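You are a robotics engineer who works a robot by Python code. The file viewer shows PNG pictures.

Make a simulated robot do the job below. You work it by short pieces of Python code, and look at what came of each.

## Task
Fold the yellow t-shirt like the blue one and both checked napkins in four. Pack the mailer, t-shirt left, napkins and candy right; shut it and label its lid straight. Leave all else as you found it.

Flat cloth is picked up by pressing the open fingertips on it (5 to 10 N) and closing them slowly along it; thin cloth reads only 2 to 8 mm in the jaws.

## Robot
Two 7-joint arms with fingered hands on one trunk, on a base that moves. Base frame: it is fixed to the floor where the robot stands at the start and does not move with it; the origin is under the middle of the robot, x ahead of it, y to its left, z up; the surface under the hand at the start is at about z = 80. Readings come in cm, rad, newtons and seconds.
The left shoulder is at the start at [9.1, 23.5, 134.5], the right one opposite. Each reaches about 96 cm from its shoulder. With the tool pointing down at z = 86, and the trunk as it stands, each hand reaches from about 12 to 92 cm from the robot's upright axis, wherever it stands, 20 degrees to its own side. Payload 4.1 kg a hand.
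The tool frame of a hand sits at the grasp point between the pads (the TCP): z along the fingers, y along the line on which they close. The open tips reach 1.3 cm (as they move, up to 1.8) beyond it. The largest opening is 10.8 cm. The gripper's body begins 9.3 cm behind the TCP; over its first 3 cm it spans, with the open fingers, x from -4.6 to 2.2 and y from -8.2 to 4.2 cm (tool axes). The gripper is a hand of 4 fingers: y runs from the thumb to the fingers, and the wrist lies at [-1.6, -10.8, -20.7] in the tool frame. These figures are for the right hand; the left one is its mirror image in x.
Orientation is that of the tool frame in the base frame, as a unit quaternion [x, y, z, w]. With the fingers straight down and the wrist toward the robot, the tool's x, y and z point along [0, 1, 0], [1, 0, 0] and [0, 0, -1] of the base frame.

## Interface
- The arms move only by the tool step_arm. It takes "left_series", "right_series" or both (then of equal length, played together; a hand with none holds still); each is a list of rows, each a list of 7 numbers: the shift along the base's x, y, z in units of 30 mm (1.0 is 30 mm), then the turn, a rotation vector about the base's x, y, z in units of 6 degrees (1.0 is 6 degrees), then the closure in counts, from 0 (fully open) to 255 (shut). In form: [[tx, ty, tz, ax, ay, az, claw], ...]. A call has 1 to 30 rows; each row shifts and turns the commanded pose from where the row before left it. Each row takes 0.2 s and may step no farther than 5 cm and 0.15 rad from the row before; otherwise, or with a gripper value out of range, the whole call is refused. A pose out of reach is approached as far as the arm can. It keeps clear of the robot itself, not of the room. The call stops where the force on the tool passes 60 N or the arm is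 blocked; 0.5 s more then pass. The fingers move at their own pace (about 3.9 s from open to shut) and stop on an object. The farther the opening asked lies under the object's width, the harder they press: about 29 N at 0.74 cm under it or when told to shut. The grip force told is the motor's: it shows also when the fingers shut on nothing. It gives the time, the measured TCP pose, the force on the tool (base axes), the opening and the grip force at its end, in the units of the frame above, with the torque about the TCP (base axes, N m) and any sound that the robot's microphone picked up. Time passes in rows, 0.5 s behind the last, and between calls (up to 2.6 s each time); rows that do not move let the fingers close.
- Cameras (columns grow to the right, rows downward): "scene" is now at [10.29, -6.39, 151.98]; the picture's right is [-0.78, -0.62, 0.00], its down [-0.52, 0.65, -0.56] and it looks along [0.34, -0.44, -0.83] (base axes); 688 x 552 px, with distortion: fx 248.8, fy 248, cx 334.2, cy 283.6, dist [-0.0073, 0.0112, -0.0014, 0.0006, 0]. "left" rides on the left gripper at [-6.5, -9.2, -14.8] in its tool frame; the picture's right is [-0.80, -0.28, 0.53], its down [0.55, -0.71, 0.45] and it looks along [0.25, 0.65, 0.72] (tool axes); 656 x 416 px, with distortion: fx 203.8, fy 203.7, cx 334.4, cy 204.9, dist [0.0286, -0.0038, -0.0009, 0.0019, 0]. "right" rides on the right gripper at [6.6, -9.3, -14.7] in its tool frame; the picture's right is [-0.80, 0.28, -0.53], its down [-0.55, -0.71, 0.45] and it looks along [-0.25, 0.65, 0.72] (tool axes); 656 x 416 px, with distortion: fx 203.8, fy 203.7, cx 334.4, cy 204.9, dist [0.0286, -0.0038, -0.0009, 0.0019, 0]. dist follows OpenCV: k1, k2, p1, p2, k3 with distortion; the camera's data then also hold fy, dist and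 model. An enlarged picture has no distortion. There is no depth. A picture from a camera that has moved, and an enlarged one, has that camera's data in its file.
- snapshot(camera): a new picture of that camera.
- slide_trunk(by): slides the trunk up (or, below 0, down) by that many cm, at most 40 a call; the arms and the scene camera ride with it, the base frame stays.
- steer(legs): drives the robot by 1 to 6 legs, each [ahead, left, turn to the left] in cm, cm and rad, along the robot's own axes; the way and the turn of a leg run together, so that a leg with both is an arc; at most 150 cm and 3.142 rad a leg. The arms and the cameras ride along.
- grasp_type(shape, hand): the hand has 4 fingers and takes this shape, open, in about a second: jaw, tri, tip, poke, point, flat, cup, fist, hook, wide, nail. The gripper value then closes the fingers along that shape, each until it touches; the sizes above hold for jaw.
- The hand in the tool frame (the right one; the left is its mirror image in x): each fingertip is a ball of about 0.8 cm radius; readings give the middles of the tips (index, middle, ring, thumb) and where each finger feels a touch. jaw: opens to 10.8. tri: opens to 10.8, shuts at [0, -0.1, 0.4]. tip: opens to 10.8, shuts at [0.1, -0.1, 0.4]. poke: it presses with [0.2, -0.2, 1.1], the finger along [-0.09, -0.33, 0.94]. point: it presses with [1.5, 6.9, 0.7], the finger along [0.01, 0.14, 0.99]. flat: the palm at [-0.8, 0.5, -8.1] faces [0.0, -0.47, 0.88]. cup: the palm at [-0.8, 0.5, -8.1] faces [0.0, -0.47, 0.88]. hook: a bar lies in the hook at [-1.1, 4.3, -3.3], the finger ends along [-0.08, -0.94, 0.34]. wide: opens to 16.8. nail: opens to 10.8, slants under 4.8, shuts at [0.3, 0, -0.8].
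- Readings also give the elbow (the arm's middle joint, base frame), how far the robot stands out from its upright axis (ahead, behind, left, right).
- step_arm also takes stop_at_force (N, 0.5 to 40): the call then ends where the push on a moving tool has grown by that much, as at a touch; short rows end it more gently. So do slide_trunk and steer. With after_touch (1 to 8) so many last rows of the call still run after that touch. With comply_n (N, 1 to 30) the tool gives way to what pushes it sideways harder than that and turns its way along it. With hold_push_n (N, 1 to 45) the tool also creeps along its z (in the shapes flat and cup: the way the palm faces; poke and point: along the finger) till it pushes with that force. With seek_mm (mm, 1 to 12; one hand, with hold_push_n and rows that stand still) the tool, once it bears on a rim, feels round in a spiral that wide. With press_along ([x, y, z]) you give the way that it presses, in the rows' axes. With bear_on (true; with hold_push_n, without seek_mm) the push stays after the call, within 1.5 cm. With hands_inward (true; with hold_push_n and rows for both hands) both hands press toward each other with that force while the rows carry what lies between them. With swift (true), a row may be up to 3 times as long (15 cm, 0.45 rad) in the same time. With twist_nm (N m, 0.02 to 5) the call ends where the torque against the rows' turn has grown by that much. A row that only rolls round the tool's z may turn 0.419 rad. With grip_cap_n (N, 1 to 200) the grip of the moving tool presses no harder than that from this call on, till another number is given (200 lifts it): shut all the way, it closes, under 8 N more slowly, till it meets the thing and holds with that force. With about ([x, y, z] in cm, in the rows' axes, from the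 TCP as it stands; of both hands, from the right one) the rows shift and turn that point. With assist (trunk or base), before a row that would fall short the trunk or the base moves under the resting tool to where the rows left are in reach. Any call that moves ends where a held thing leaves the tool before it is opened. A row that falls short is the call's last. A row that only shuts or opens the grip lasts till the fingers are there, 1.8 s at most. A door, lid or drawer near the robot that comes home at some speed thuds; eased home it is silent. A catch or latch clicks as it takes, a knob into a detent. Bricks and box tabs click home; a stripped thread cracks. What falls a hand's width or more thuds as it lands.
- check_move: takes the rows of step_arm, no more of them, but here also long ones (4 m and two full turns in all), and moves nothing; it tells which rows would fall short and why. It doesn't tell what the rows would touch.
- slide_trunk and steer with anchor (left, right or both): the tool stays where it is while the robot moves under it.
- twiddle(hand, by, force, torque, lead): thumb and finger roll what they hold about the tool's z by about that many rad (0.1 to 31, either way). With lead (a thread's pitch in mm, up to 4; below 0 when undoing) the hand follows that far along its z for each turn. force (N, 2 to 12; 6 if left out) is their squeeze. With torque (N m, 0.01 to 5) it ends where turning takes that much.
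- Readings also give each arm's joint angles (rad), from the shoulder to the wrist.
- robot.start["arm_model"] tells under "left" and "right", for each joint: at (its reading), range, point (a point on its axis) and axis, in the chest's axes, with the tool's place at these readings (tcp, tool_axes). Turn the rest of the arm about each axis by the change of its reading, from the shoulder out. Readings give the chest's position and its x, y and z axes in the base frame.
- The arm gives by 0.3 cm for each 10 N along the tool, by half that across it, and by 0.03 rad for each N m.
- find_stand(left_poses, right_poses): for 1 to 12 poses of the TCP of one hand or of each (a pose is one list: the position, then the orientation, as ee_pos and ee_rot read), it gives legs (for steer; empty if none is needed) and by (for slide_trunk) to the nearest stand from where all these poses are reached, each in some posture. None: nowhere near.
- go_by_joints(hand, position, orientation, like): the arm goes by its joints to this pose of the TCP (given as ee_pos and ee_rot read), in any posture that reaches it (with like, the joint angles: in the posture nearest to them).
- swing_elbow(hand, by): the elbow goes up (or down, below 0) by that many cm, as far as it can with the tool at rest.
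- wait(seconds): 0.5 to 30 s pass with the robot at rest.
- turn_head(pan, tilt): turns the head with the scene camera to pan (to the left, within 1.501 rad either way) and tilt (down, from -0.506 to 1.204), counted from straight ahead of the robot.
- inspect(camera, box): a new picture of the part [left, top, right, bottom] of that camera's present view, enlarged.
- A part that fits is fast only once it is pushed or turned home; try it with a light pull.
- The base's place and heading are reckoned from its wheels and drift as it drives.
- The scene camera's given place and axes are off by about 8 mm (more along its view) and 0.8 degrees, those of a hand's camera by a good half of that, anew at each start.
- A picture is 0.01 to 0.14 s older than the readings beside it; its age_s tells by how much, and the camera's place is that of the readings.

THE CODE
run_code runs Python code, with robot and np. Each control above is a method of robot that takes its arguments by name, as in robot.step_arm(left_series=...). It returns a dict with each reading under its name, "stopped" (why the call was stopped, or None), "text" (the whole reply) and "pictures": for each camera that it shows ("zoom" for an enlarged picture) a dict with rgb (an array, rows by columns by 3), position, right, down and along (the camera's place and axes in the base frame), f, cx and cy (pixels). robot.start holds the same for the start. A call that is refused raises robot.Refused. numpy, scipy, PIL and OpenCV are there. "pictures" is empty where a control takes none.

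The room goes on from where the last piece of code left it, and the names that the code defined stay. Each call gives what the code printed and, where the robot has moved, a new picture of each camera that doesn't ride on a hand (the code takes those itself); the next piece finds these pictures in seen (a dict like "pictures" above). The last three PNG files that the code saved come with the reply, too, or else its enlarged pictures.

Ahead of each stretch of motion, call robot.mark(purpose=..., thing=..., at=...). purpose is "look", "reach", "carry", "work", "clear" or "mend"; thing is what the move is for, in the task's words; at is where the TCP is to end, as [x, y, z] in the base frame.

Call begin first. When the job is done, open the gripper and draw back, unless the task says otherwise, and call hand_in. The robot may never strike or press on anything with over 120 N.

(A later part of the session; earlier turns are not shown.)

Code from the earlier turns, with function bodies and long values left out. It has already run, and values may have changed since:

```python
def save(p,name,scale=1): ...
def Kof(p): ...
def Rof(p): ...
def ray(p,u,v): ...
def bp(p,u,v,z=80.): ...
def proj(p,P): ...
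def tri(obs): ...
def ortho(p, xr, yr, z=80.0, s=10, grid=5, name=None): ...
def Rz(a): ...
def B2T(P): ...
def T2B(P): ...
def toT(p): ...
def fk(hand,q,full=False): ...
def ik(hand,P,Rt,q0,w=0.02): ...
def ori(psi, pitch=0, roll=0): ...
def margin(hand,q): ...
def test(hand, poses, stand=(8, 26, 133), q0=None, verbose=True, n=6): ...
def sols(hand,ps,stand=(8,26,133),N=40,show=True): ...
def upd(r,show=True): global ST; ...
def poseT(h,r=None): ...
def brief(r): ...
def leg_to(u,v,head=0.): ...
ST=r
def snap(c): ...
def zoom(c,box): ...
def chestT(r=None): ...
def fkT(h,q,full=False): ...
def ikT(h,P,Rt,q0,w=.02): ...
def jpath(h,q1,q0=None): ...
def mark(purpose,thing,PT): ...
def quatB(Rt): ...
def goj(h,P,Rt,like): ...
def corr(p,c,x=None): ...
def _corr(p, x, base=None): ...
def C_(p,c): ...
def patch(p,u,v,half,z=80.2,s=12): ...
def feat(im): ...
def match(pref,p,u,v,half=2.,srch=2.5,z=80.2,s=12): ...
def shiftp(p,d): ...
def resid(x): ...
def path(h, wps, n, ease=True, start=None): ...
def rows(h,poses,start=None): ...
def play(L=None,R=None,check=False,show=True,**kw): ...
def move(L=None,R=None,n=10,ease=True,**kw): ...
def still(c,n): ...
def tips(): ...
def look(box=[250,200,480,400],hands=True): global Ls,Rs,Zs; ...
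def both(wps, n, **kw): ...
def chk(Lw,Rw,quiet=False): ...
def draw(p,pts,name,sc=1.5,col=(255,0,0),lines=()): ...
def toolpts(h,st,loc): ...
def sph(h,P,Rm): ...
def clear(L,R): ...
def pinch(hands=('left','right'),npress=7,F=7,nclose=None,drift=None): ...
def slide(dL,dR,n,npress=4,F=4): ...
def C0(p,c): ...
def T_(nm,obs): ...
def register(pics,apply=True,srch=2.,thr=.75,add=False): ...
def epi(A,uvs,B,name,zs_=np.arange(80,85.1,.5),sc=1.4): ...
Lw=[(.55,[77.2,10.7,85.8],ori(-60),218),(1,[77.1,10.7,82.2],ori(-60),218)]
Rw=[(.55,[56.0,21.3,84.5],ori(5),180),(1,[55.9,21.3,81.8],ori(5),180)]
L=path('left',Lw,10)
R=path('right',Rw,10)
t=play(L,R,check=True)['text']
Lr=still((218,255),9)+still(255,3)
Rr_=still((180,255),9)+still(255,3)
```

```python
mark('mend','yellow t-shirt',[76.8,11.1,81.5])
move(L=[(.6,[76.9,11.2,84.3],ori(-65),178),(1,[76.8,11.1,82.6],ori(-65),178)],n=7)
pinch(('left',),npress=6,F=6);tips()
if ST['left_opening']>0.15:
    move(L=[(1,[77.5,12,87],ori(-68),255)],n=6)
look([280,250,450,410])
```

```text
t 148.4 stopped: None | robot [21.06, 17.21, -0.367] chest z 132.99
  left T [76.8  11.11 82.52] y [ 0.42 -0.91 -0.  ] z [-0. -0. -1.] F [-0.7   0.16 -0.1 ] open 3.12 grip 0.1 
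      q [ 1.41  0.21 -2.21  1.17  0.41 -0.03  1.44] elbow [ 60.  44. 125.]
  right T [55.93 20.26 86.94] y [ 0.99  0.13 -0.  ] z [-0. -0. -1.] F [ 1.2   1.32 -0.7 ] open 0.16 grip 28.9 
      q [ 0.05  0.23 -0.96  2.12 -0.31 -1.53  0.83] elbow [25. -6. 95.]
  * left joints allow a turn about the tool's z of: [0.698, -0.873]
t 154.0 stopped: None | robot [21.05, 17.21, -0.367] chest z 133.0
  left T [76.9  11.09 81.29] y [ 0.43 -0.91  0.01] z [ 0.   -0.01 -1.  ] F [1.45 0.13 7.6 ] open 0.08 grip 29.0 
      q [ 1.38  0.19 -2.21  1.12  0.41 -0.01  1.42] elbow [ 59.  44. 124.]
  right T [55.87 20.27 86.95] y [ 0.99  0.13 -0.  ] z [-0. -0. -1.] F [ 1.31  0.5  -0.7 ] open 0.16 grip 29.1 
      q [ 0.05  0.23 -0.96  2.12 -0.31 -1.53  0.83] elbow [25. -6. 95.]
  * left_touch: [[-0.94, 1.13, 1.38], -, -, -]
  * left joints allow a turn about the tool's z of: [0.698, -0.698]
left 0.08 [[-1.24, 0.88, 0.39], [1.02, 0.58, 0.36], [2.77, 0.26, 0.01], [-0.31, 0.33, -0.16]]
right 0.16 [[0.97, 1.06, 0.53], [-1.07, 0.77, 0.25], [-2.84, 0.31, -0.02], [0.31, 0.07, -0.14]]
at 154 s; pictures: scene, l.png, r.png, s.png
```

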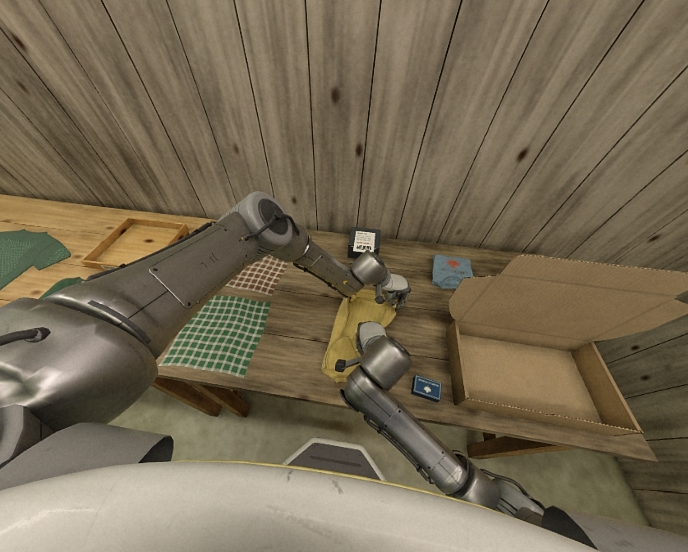

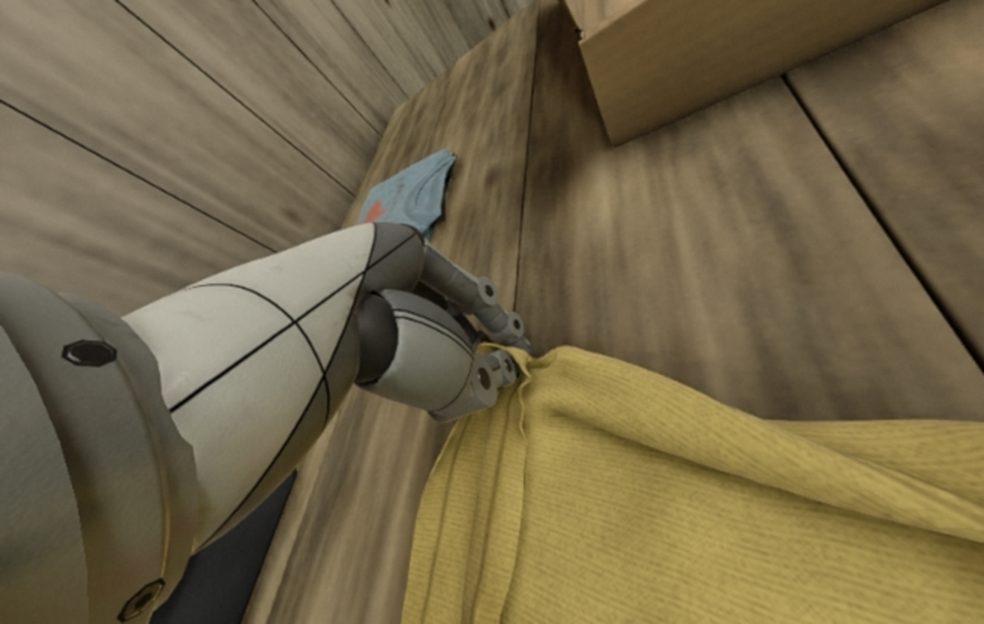

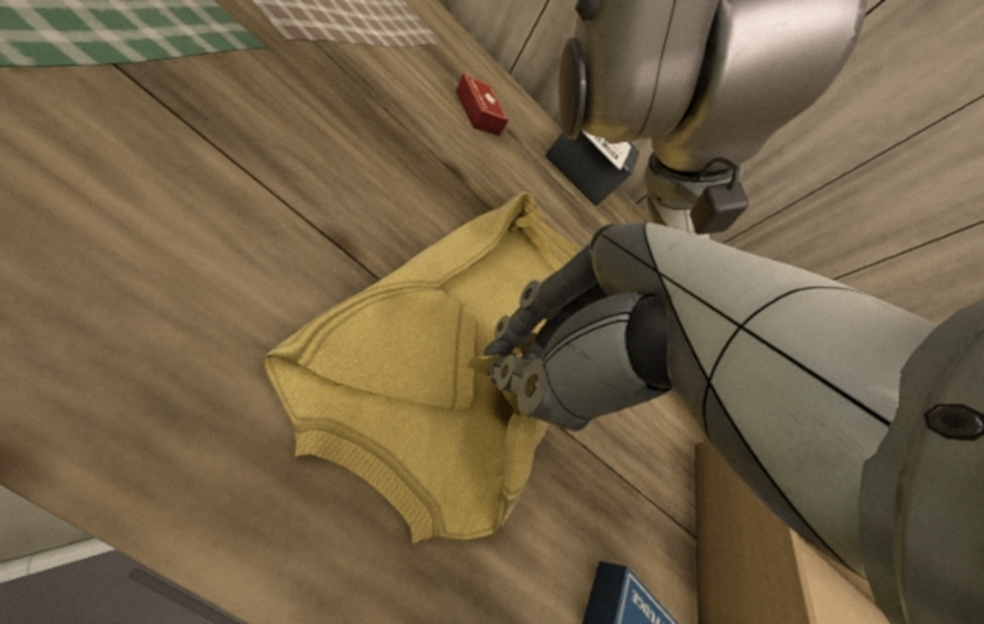

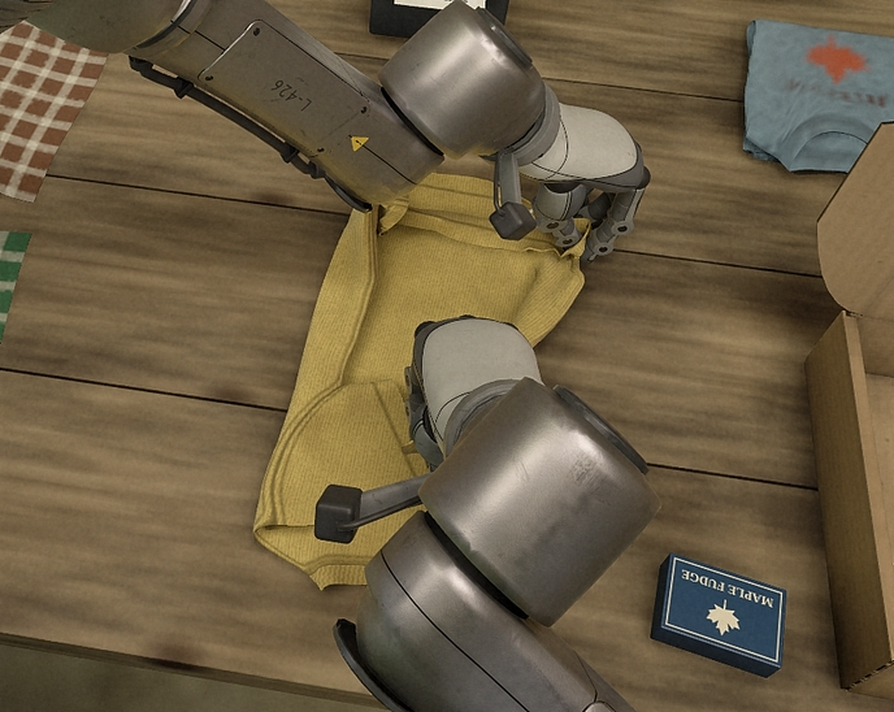

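```python
Lw=[(.15,[78.5,13,86.5],ori(-68),255),(.4,[81.5,23,96],ori(-72),255),(.7,[82.6,37,107],ori(-75),255),(1,[82.6,45,116.2],ori(-75),255)]
Rw=[(.15,[55.8,17,91.5],ori(15),255),(.4,[56.2,23,102],ori(35),255),(.7,[56.7,37,113.5],ori(55),255),(1,[56.7,45,122.7],ori(65),255)]
L=path('left',Lw,28);R=path('right',Rw,28);print(clear(L,R))
t=play(L,R,check=True)['text']
if t.startswith('every') and clear(L,R).min()>1:
    mark('mend','yellow t-shirt',[82.6,45,116.2])
    play(L,R);look([170,150,420,380])
```

```text
[ 4.9  5.3  5.9  6.5  7.2  7.7  8.4  9.   9.6 10.2 10.7 11.1 11.3 11.4 11.3 11.3 11.2 11.1 11.1 11.  11.  10.9 10.9 10.9 10.9 10.9 10.9 10.9]
every row is in reach
left fingertips at the last pose, as now bent (base frame): [[91.8, 11.4, 115.4], [94.1, 11.5, 115.5], [95.9, 11.6, 115.8], [92.9, 11.9, 115.9]]
right fingertips at the last pose, as now bent (base frame): [[69.3, 22.9, 122.2], [70.5, 21.1, 122.4], [71.4, 19.6, 122.7], [69.1, 21.7, 122.8]]
t 161.4 stopped: None | robot [21.06, 17.21, -0.367] chest z 132.93
  left T [ 82.41  44.99 115.8 ] y [ 0.25 -0.97 -0.  ] z [-0.  0. -1.] F [0.04 1.84 0.7 ] open 0.05 grip 28.8 
      q [ 1.82  1.05 -2.2   1.36 -0.21  0.8   1.7 ] elbow [ 52.  69. 148.]
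  right T [ 56.76  45.01 122.67] y [ 0.42  0.91 -0.  ] z [-0.  0. -1.] F [1.73 0.24 0.4 ] open 0.13 grip 29.5 
      q [ 1.4   0.23 -0.96  2.11  1.05 -1.53  0.87] elbow [ 60.   4. 129.]
  * left joints allow a turn about the tool's z of: [5.411, -0.698]
  * right joints allow a turn about the tool's z of: [1.92, -2.618]
at 162 s; pictures: scene, l.png, r.png, s.png
```

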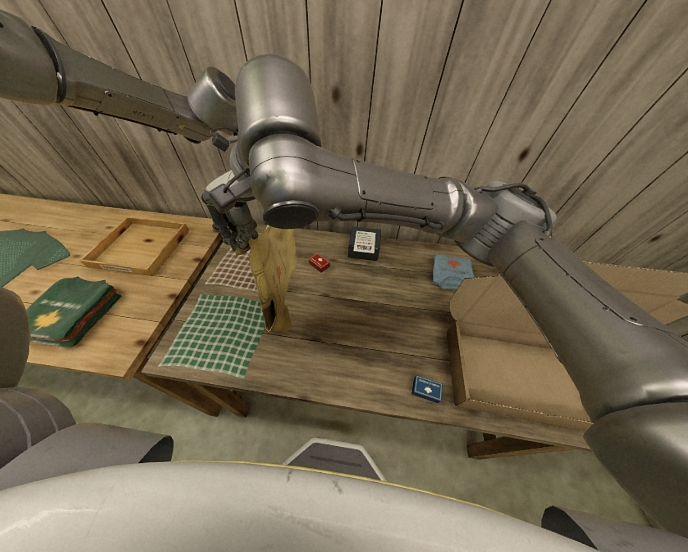

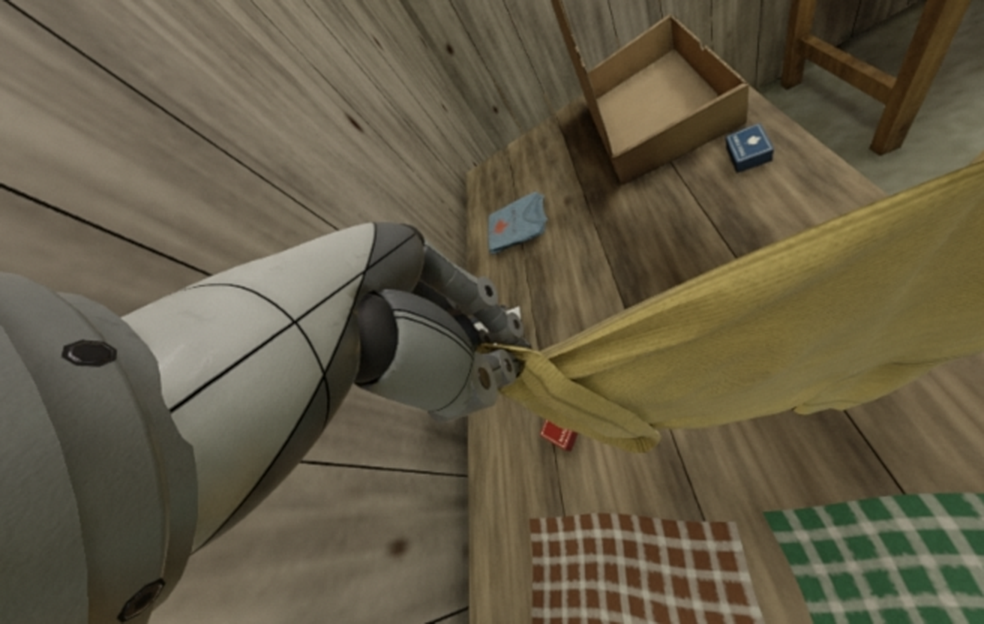

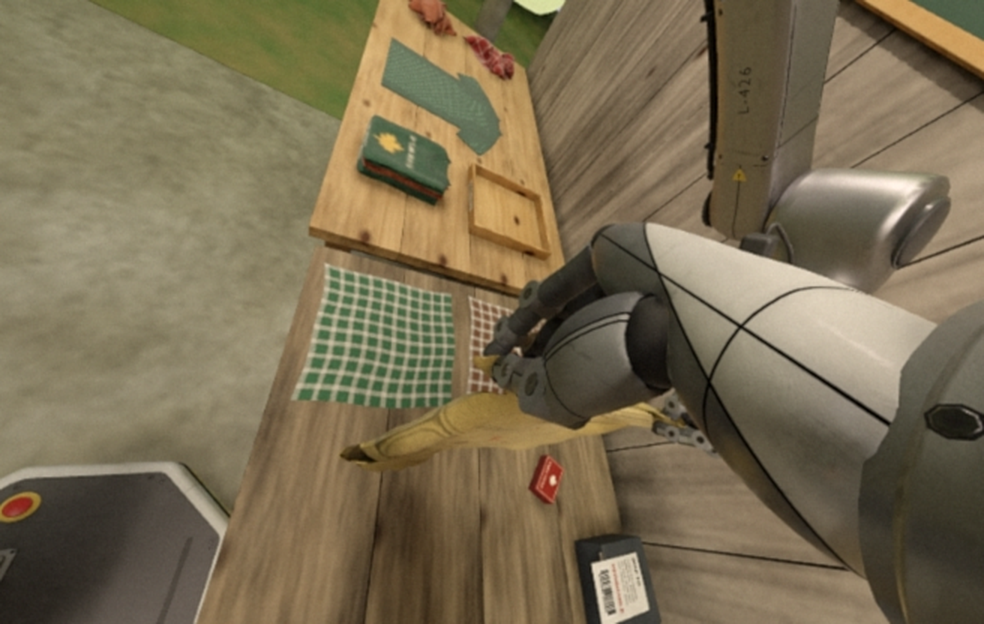

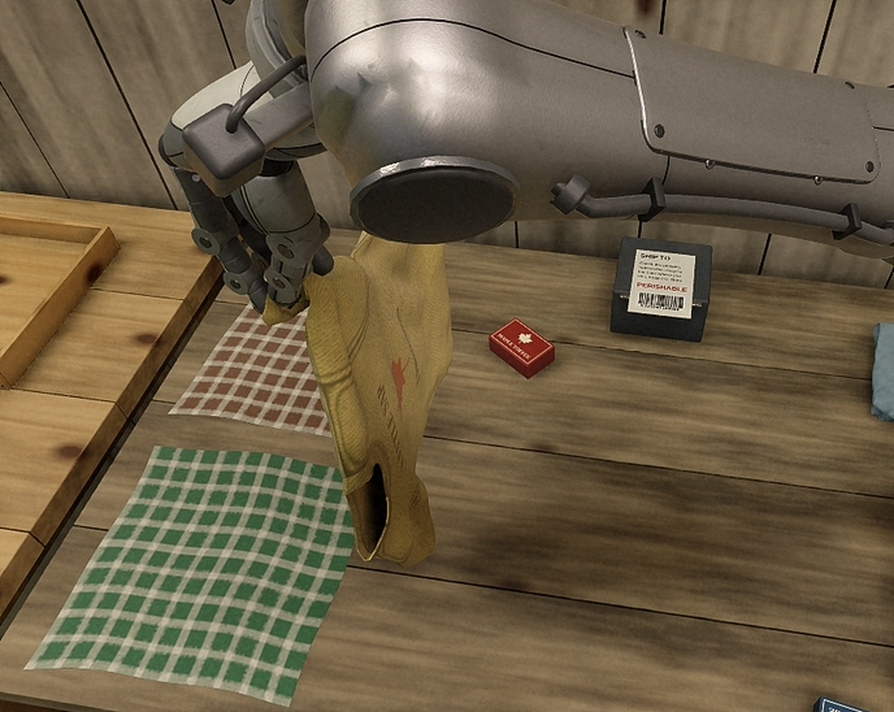

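```python
save(zoom('left',[310,205,470,315]),'l.png',1.5);save(zoom('right',[210,240,480,330]),'r.png',1.5);save(zoom('scene',[240,215,310,345]),'s.png',1.3)
```

```text
at 162 s; pictures: l.png, r.png, s.png
```

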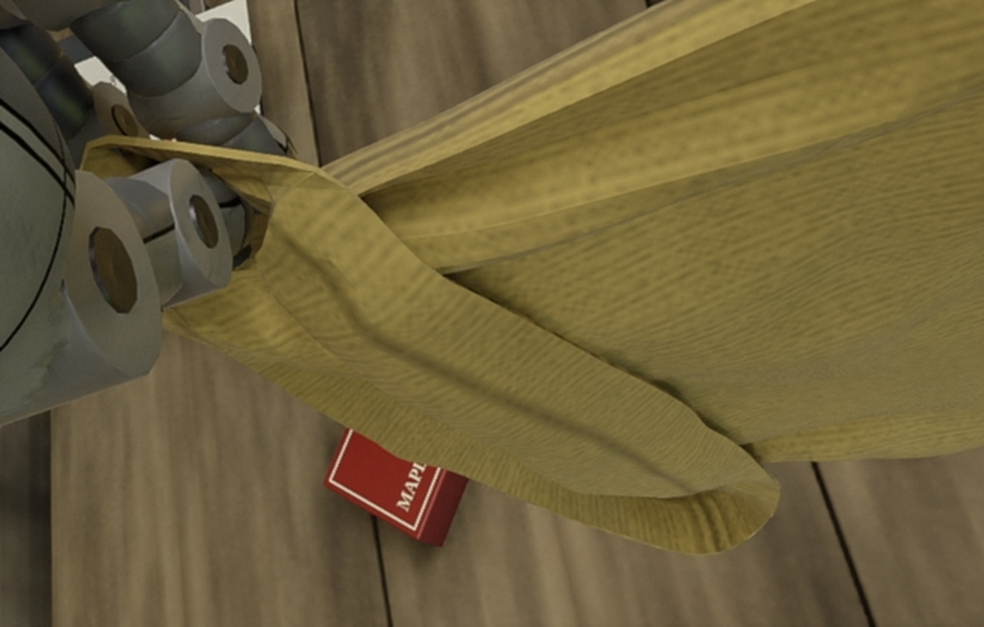

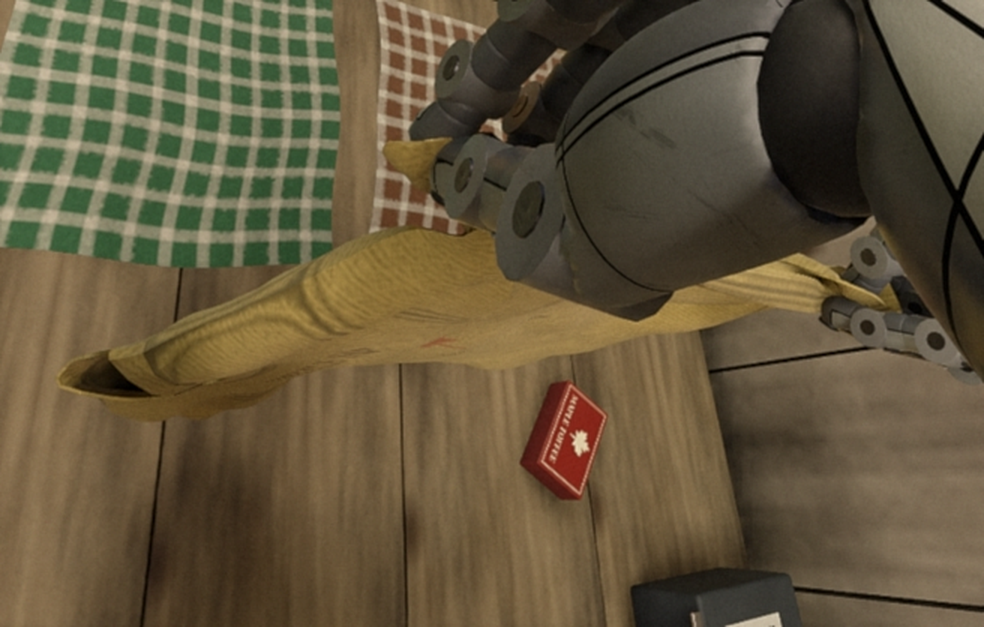

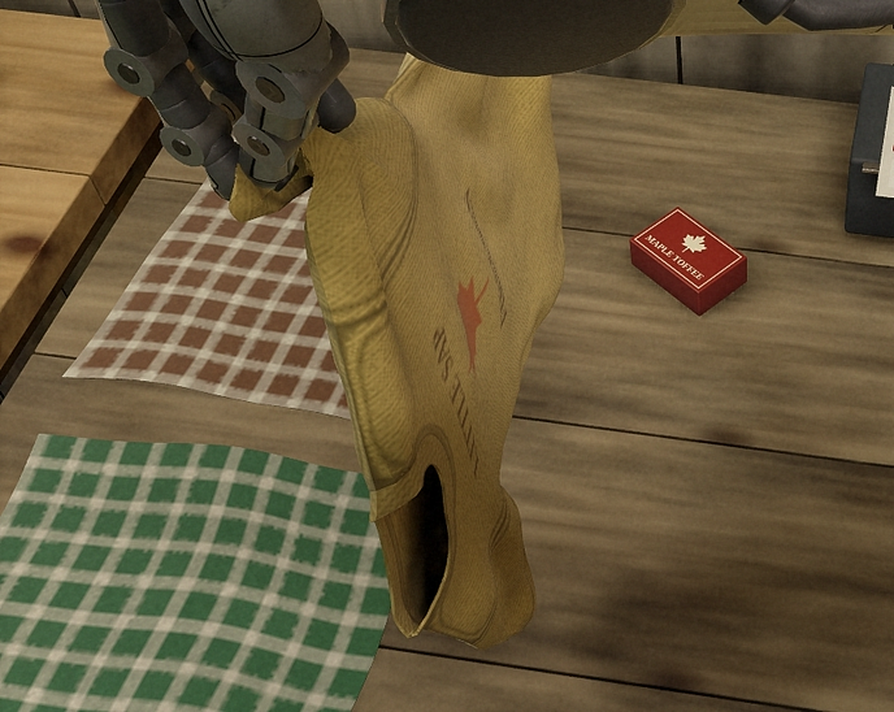

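```python
wp=[(.12,41.5,121),(.4,32,112.5),(.75,21,101),(1,14.5,94.3)]
Lw=[(t,[82.6,v,z-6.5],ori(-75),255) for t,v,z in wp];Rw=[(t,[56.7,v,z],ori(65-30*t),255) for t,v,z in wp]
L=path('left',Lw,28);R=path('right',Rw,28);print(clear(L,R))
t=play(L,R,check=True)['text']
if t.startswith('every') and clear(L,R).min()>1:
    mark('mend','yellow t-shirt',[82.6,14.5,87.8])
    play(L,R);look([230,240,430,410])
    ortho(C_(Zs,'scene'),(44,90),(6,52),z=80.5,s=18,grid=2,name='o1.png')
```

```text
[10.7 10.8 10.8 10.9 10.9 11.  11.  11.  11.1 11.1 11.1 11.2 11.2 11.3 11.3 11.4 11.4 11.5 11.6 11.6 11.7 11.7 11.8 11.8 11.9 11.9 12.  12. ]
every row is in reach
left fingertips at the last pose, as now bent (base frame): [[81.0, -17.1, 87.4], [83.3, -17.0, 87.5], [85.1, -16.9, 87.8], [82.0, -16.6, 87.9]]
right fingertips at the last pose, as now bent (base frame): [[59.0, -5.7, 93.8], [59.1, -7.9, 94.0], [59.1, -9.6, 94.3], [58.3, -6.7, 94.4]]
t 168.7 stopped: None | robot [21.06, 17.21, -0.367] chest z 133.0
  left T [82.63 14.52 87.76] y [ 0.26 -0.97 -0.  ] z [ 0.  0. -1.] F [-0.82 -0.1  -0.5 ] open 0.05 grip 28.8 
      q [ 1.42  0.26 -2.15  0.87 -0.1   0.42  1.75] elbow [ 60.  45. 126.]
  right T [56.74 14.52 94.3 ] y [0.82 0.58 0.  ] z [ 0.  0. -1.] F [ 1.9   0.63 -1.1 ] open 0.13 grip 29.0 
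      q [ 0.52  0.86 -1.23  2.44  0.22 -1.28  0.98] elbow [ 40. -26. 111.]
  * left joints allow a turn about the tool's z of: [0.349, -1.571]
  * right joints allow a turn about the tool's z of: [0.873, -5.236]
at 169 s; pictures: scene, r.png, s.png, o1.png
```

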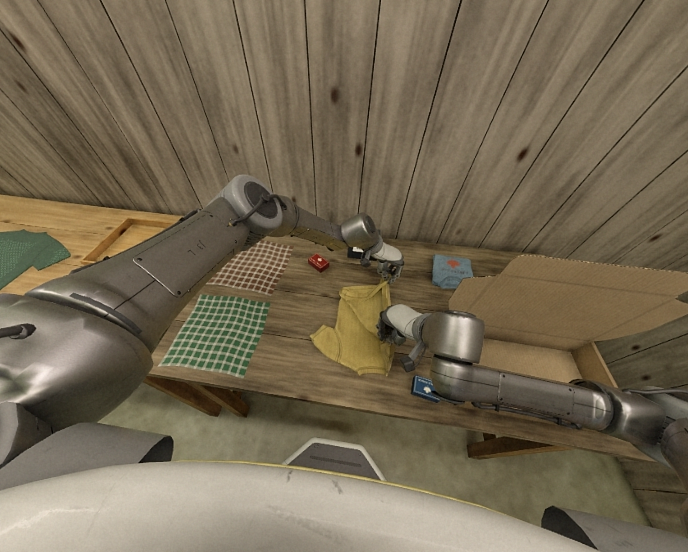

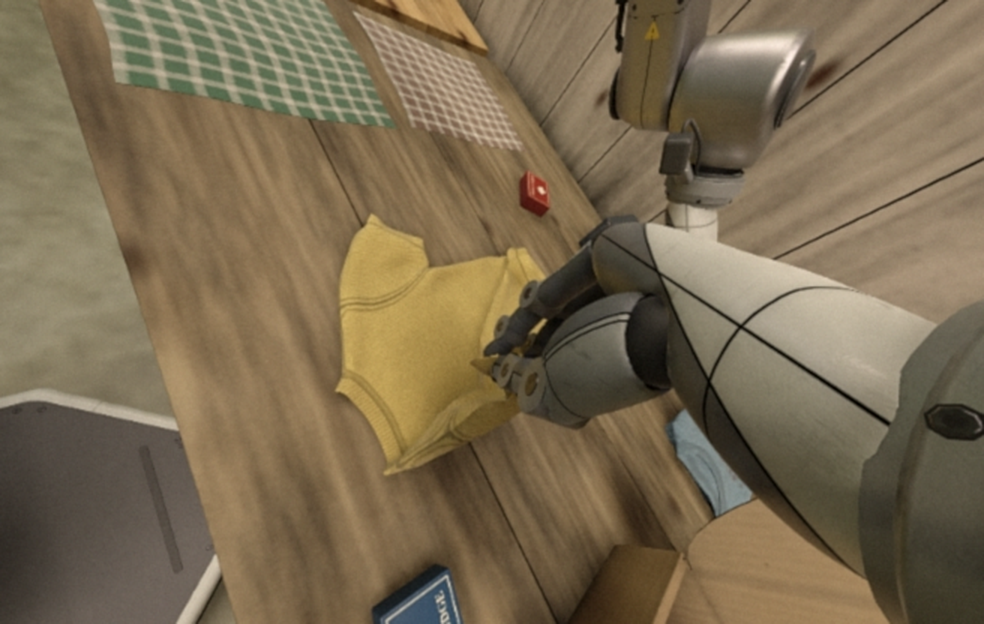

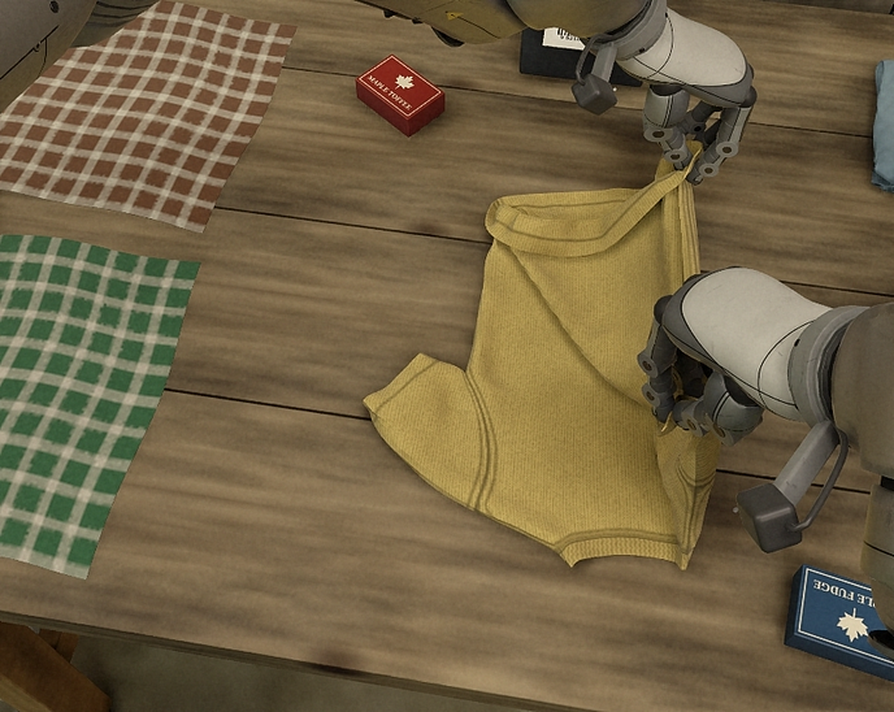

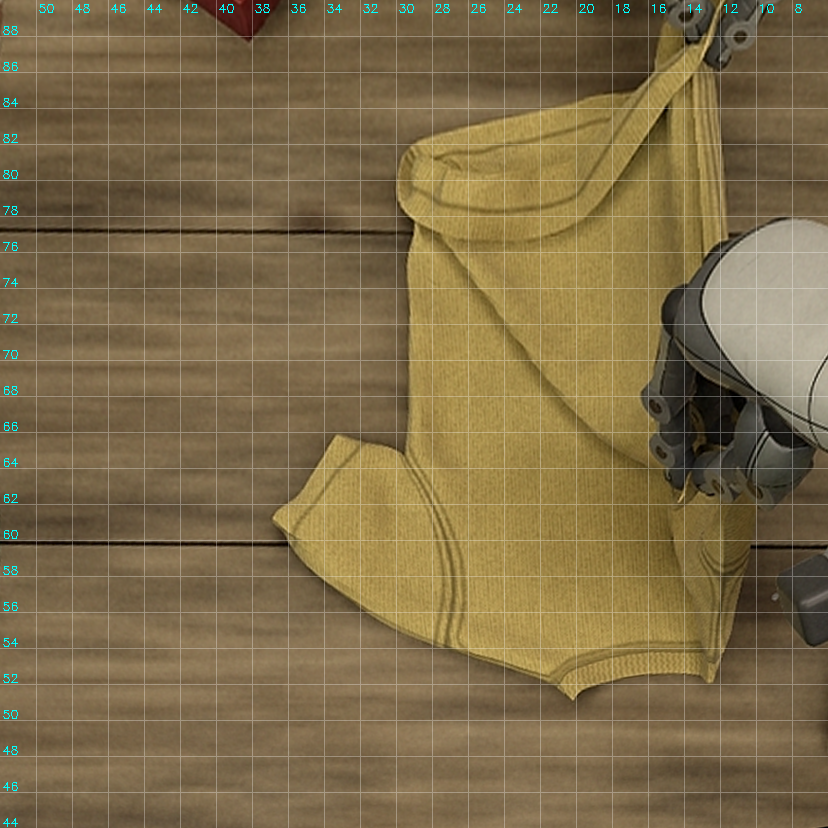

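```python
L=path('left',[(1,[84.2,8.3,85.5],ori(-62),255)],8);R=path('right',[(1,[58.2,8.3,91.6],ori(25),255)],8);print(clear(L,R))
t=play(L,R,check=True)['text']
if t.startswith('every') and clear(L,R).min()>1:
    mark('mend','yellow t-shirt',[84.2,8.3,85.5])
    play(L,R);look([270,250,450,410])
    ortho(C_(Zs,'scene'),(44,92),(0,42),z=80.5,s=18,grid=2,name='o1.png')
    save(Ls,'l.png',1.5)
```

```text
[11.8 11.5 11.3 11.  10.8 10.5 10.3 10.2]
every row is in reach
left fingertips at the last pose, as now bent (base frame): [[80.4, -23.7, 85.2], [82.7, -23.2, 85.3], [84.4, -22.6, 85.6], [81.4, -23.0, 85.7]]
right fingertips at the last pose, as now bent (base frame): [[58.3, -12.2, 91.1], [58.1, -14.4, 91.3], [57.8, -16.1, 91.6], [57.5, -13.0, 91.7]]
t 171.0 stopped: None | robot [21.06, 17.21, -0.367] chest z 133.02
  left T [84.32  8.27 85.59] y [ 0.47 -0.88  0.  ] z [-0. -0. -1.] F [-1.45 -0.13  0.5 ] open 0.05 grip 28.8 
      q [ 1.39  0.04 -2.29  0.61  0.01  0.36  1.99] elbow [ 58.  38. 123.]
  right T [58.14  8.29 91.64] y [0.91 0.42 0.  ] z [ 0.  0. -1.] F [ 1.24 -0.7  -0.8 ] open 0.13 grip 29.1 
      q [ 0.41  0.96 -1.16  2.38  0.15 -1.21  1.07] elbow [ 35. -29. 112.]
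  * left joints allow a turn about the tool's z of: [0.175, -0.349]
  * right joints allow a turn about the tool's z of: [1.396, -5.236]
at 171 s; pictures: scene, s.png, o1.png, l.png
```

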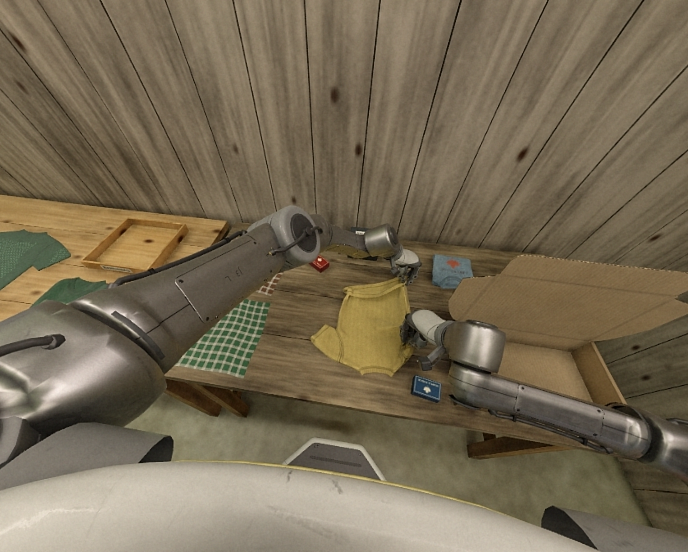

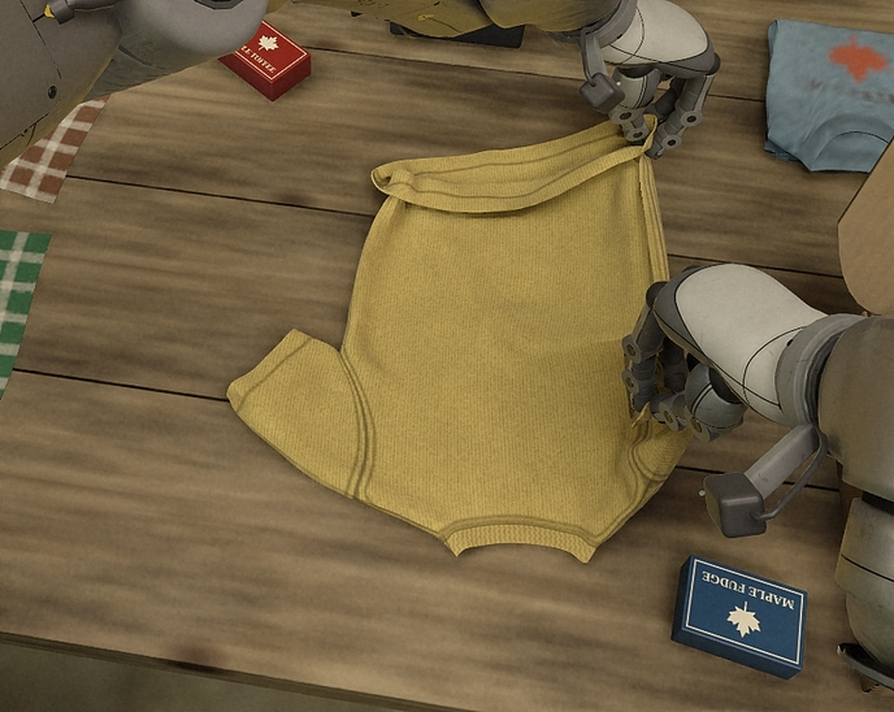

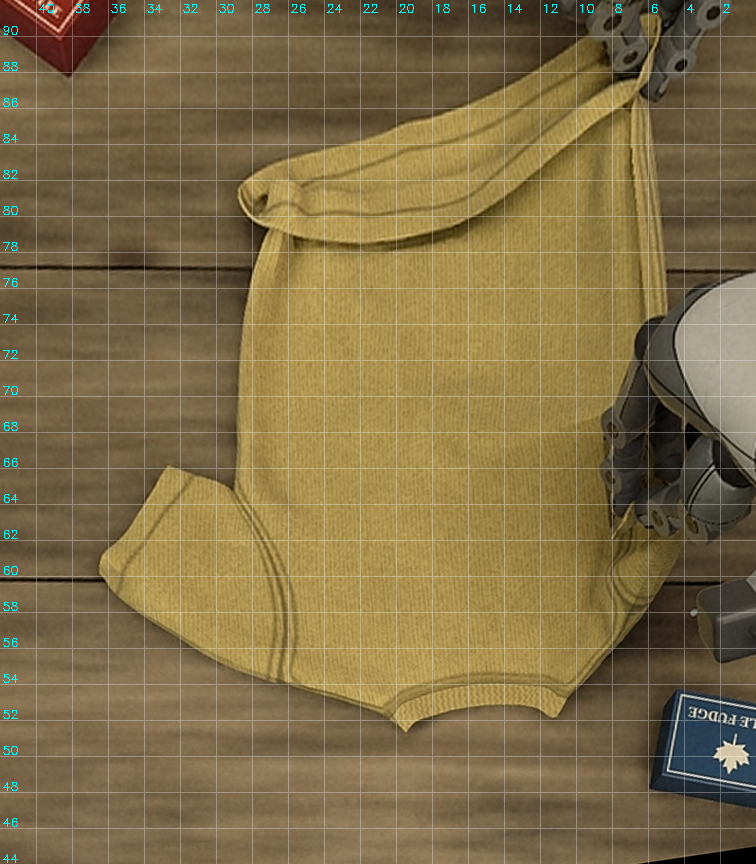

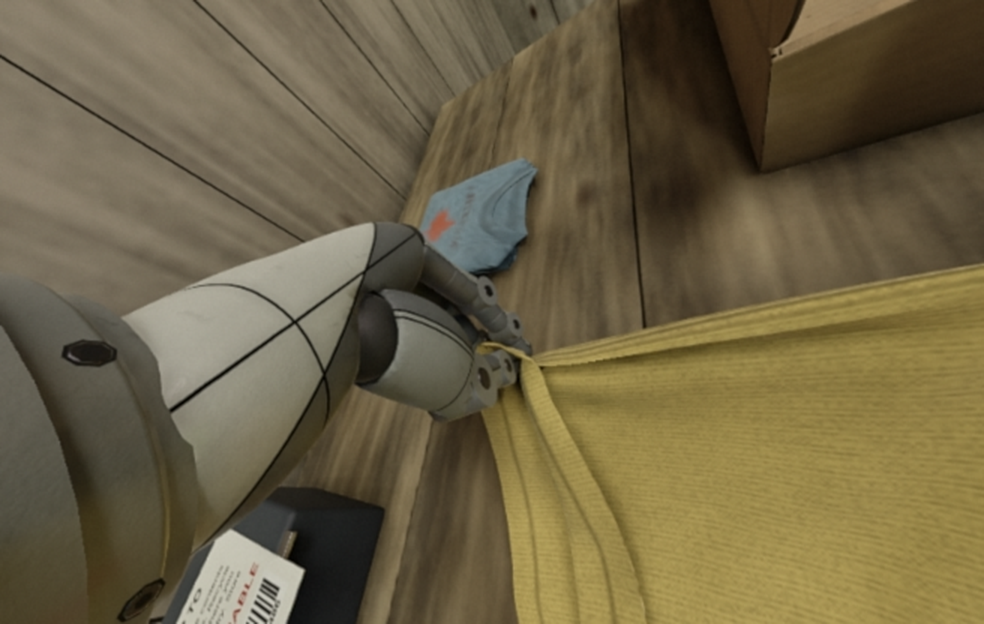

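```python
Lw=[(.2,[84.5,7.4,83.8],None,255),(.55,[84.5,9.0,84.8],None,255),(1,[84.5,11.6,82.9],None,255)]
Rw=[(.2,[58.5,8.6,91.3],None,255),(.6,[59,14,88.3],ori(18),255),(1,[59.3,19.0,82.9],ori(12),255)]
L=path('left',Lw,14);R=path('right',Rw,14);print(clear(L,R))
t=play(L,R,check=True)['text']
if t.startswith('every') and clear(L,R).min()>1:
    mark('mend','yellow t-shirt',[84.5,11.6,82.9])
    play(L,R);look([270,250,450,410])
    ortho(C_(Zs,'scene'),(44,92),(0,42),z=80.7,s=18,grid=2,name='o1.png')
    save(Ls,'l.png',1.5);save(Rs,'r.png',1.5)
```

```text
[10.2  9.9  9.6  9.4  9.3  9.2  9.2  9.4  9.6  9.9 10.3 10.6 10.9 11.1]
every row is in reach
left fingertips at the last pose, as now bent (base frame): [[81.8, -20.7, 82.5], [84.1, -20.1, 82.6], [85.8, -19.6, 82.9], [82.7, -20.0, 83.0]]
right fingertips at the last pose, as now bent (base frame): [[63.5, -2.8, 82.4], [62.7, -5.0, 82.6], [62.1, -6.6, 82.9], [62.5, -3.5, 83.0]]
t 174.8 stopped: None | robot [21.06, 17.21, -0.367] chest z 133.05
  left T [84.47 11.67 82.79] y [ 0.47 -0.88  0.  ] z [-0. -0. -1.] F [-2.    0.73  1.  ] open 0.05 grip 29.1 
      q [ 1.31  0.08 -2.21  0.58 -0.07  0.37  1.94] elbow [ 58.  40. 120.]
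  right T [59.32 19.03 82.92] y [ 0.98  0.21 -0.01] z [-0.01 -0.   -1.  ] F [ 1.39  0.   -1.3 ] open 0.1 grip 29.3 
      q [ 0.39  0.54 -1.26  2.04 -0.09 -1.38  1.25] elbow [ 37. -16. 102.]
  * left joints allow a turn about the tool's z of: [0.175, -0.349]
  * right joints allow a turn about the tool's z of: [1.222, -1.571]
at 175 s; pictures: scene, o1.png, l.png, r.png
```

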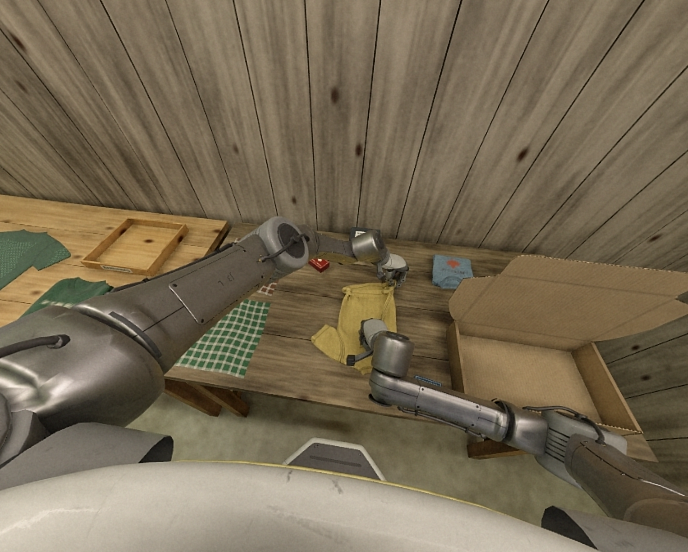

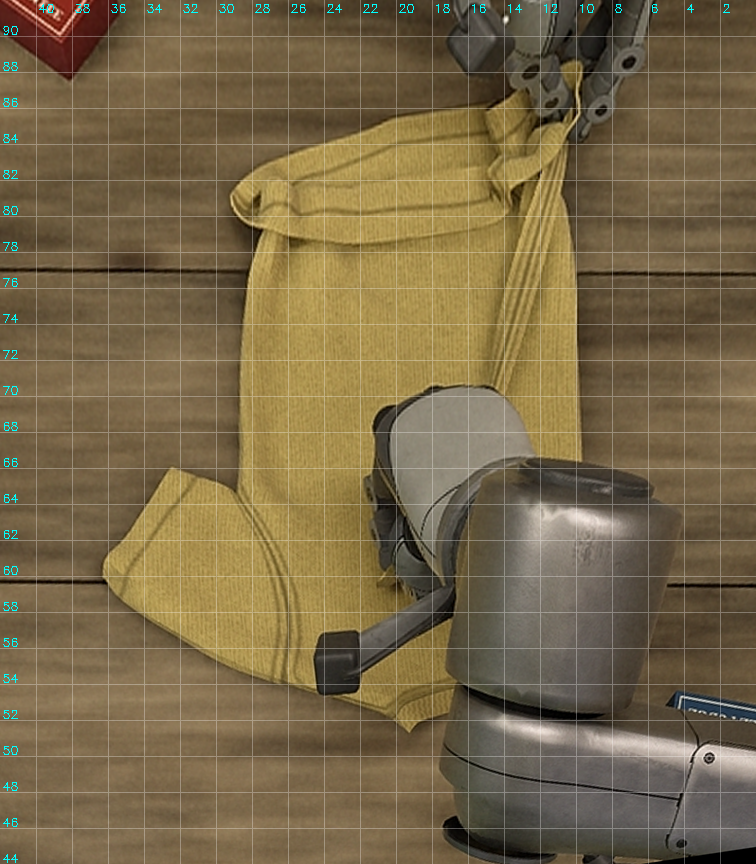

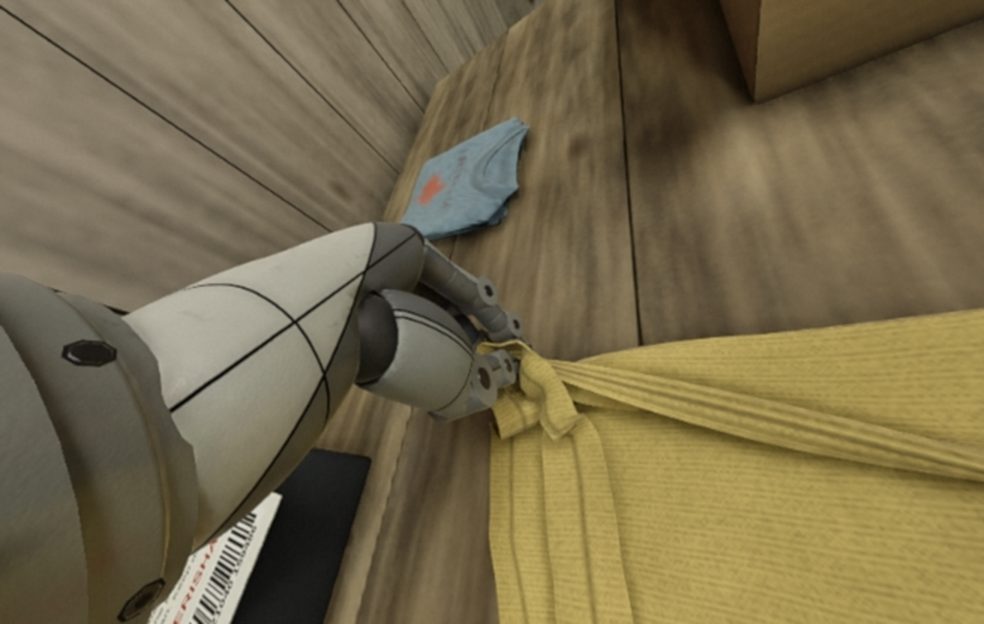

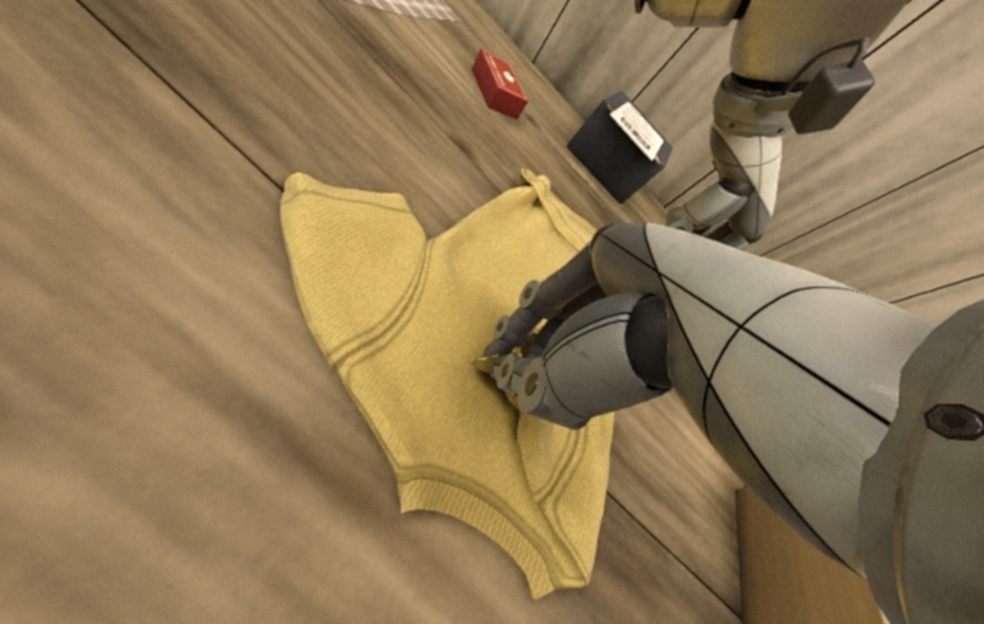

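```python
Lw=[(.2,[84.3,8.8,84.0],ori(-62,-5),255),(.42,[84.3,5.8,83.4],ori(-62,-5),255),(.7,[84.3,7.6,84.9],ori(-66,18),255),(1,[84.3,11.6,83.0],ori(-70,40),255)]
Rw=[(.2,[59,12.5,87.8],ori(16),255),(.42,[58.5,6.3,89.0],ori(20),255),(.7,[58.8,10.5,87.6],ori(16),255),(1,[59.2,15.8,82.9],ori(12),255)]
L=path('left',Lw,24,ease=False);R=path('right',Rw,24,ease=False);print(clear(L,R))
t=play(L,R,check=True)['text']
if t.startswith('every') and clear(L,R).min()>1:
    mark('mend','yellow t-shirt',[84.3,11.6,83])
    play(L,R);look([270,250,450,410])
    ortho(C_(Zs,'scene'),(44,92),(0,42),z=80.7,s=18,grid=2,name='o1.png')
    save(Ls,'l.png',1.5);save(Rs,'r.png',1.5)
```

```text
[10.5 10.2 10.  10.  10.  10.  10.2 10.3 10.4 10.5 10.4 10.1  9.8  9.6  9.4  9.2  9.   9.   9.   9.   9.1  9.2  9.4  9.5]
left hand would fall short: row 6, 7, 8, 9 (row 6: joint 3 at its end (1 is at the shoulder); short by 0.4 cm and 0.0 rad; another posture of the arm reaches the last pose; with assist the robot looks for a place from which the rows are in reach)
left fingertips at the last pose, as now bent (base frame): [[81.5, -20.6, 83.4], [83.8, -20.3, 83.3], [85.6, -19.9, 83.3], [82.5, -19.8, 83.4]]
right fingertips at the last pose, as now bent (base frame): [[62.2, -5.9, 82.3], [61.5, -7.9, 82.5], [60.8, -9.5, 82.8], [61.2, -6.5, 82.9]]
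at 175 s; pictures: scene
```

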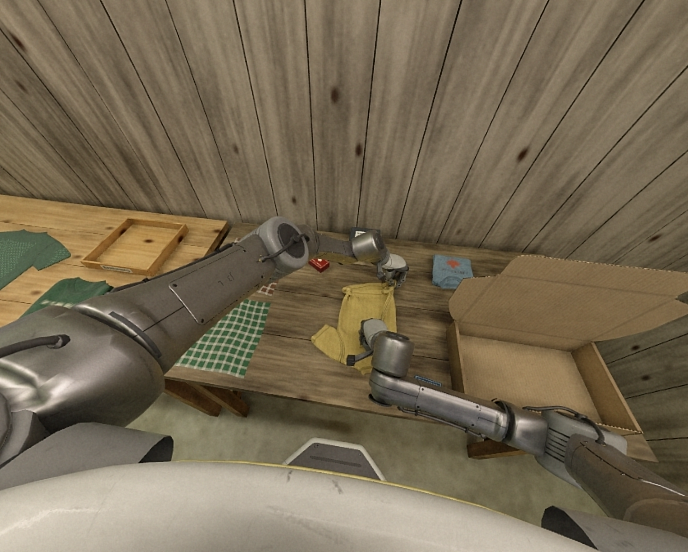

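```python
Lw=[(.2,[84.2,8.8,84.0],ori(-60,6),255),(.42,[84.0,5.8,83.4],ori(-58,12),255),(.7,[84.2,7.6,84.9],ori(-64,24),255),(1,[84.3,11.6,83.0],ori(-70,40),255)]
L=path('left',Lw,24,ease=False);R=path('right',Rw,24,ease=False);print(clear(L,R))
t=play(L,R,check=True)['text']
if t.startswith('every') and clear(L,R).min()>1:
    mark('mend','yellow t-shirt',[84.3,11.6,83])
    play(L,R);look([270,250,450,410])
    ortho(C_(Zs,'scene'),(44,92),(0,42),z=80.7,s=18,grid=2,name='o1.png')
    save(Ls,'l.png',1.5);save(Rs,'r.png',1.5)
```

```text
[10.   9.3  8.8  8.5  8.3  8.1  8.   8.   8.   8.   8.1  8.1  8.2  8.2  8.2  8.2  8.2  8.3  8.5  8.6  8.8  9.1  9.3  9.5]
every row is in reach
left fingertips at the last pose, as now bent (base frame): [[81.5, -20.6, 83.4], [83.8, -20.3, 83.3], [85.6, -19.9, 83.3], [82.5, -19.8, 83.4]]
right fingertips at the last pose, as now bent (base frame): [[62.2, -5.9, 82.3], [61.5, -7.9, 82.5], [60.8, -9.5, 82.8], [61.2, -6.5, 82.9]]
t 180.8 stopped: None | robot [21.06, 17.21, -0.367] chest z 132.97
  left T [84.18 11.58 83.17] y [ 0.27 -0.72  0.64] z [ 0.22 -0.6  -0.77] F [-2.86 -3.14 -1.9 ] open 0.05 grip 29.6 
      q [ 0.84  0.08 -1.21  0.45 -0.09  0.7   0.88] elbow [ 50.  44. 108.]
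  right T [59.17 15.8  82.82] y [0.98 0.21 0.  ] z [ 0.  0. -1.] F [ 1.46 -0.18 -0.4 ] open 0.1 grip 29.0 
      q [ 0.35  0.61 -1.23  2.07 -0.1  -1.33  1.24] elbow [ 35. -19. 103.]
  * left joints allow a turn about the tool's z of: [0.0, -1.047]
  * right joints allow a turn about the tool's z of: [1.396, -1.745]
at 181 s; pictures: scene, o1.png, l.png, r.png
```

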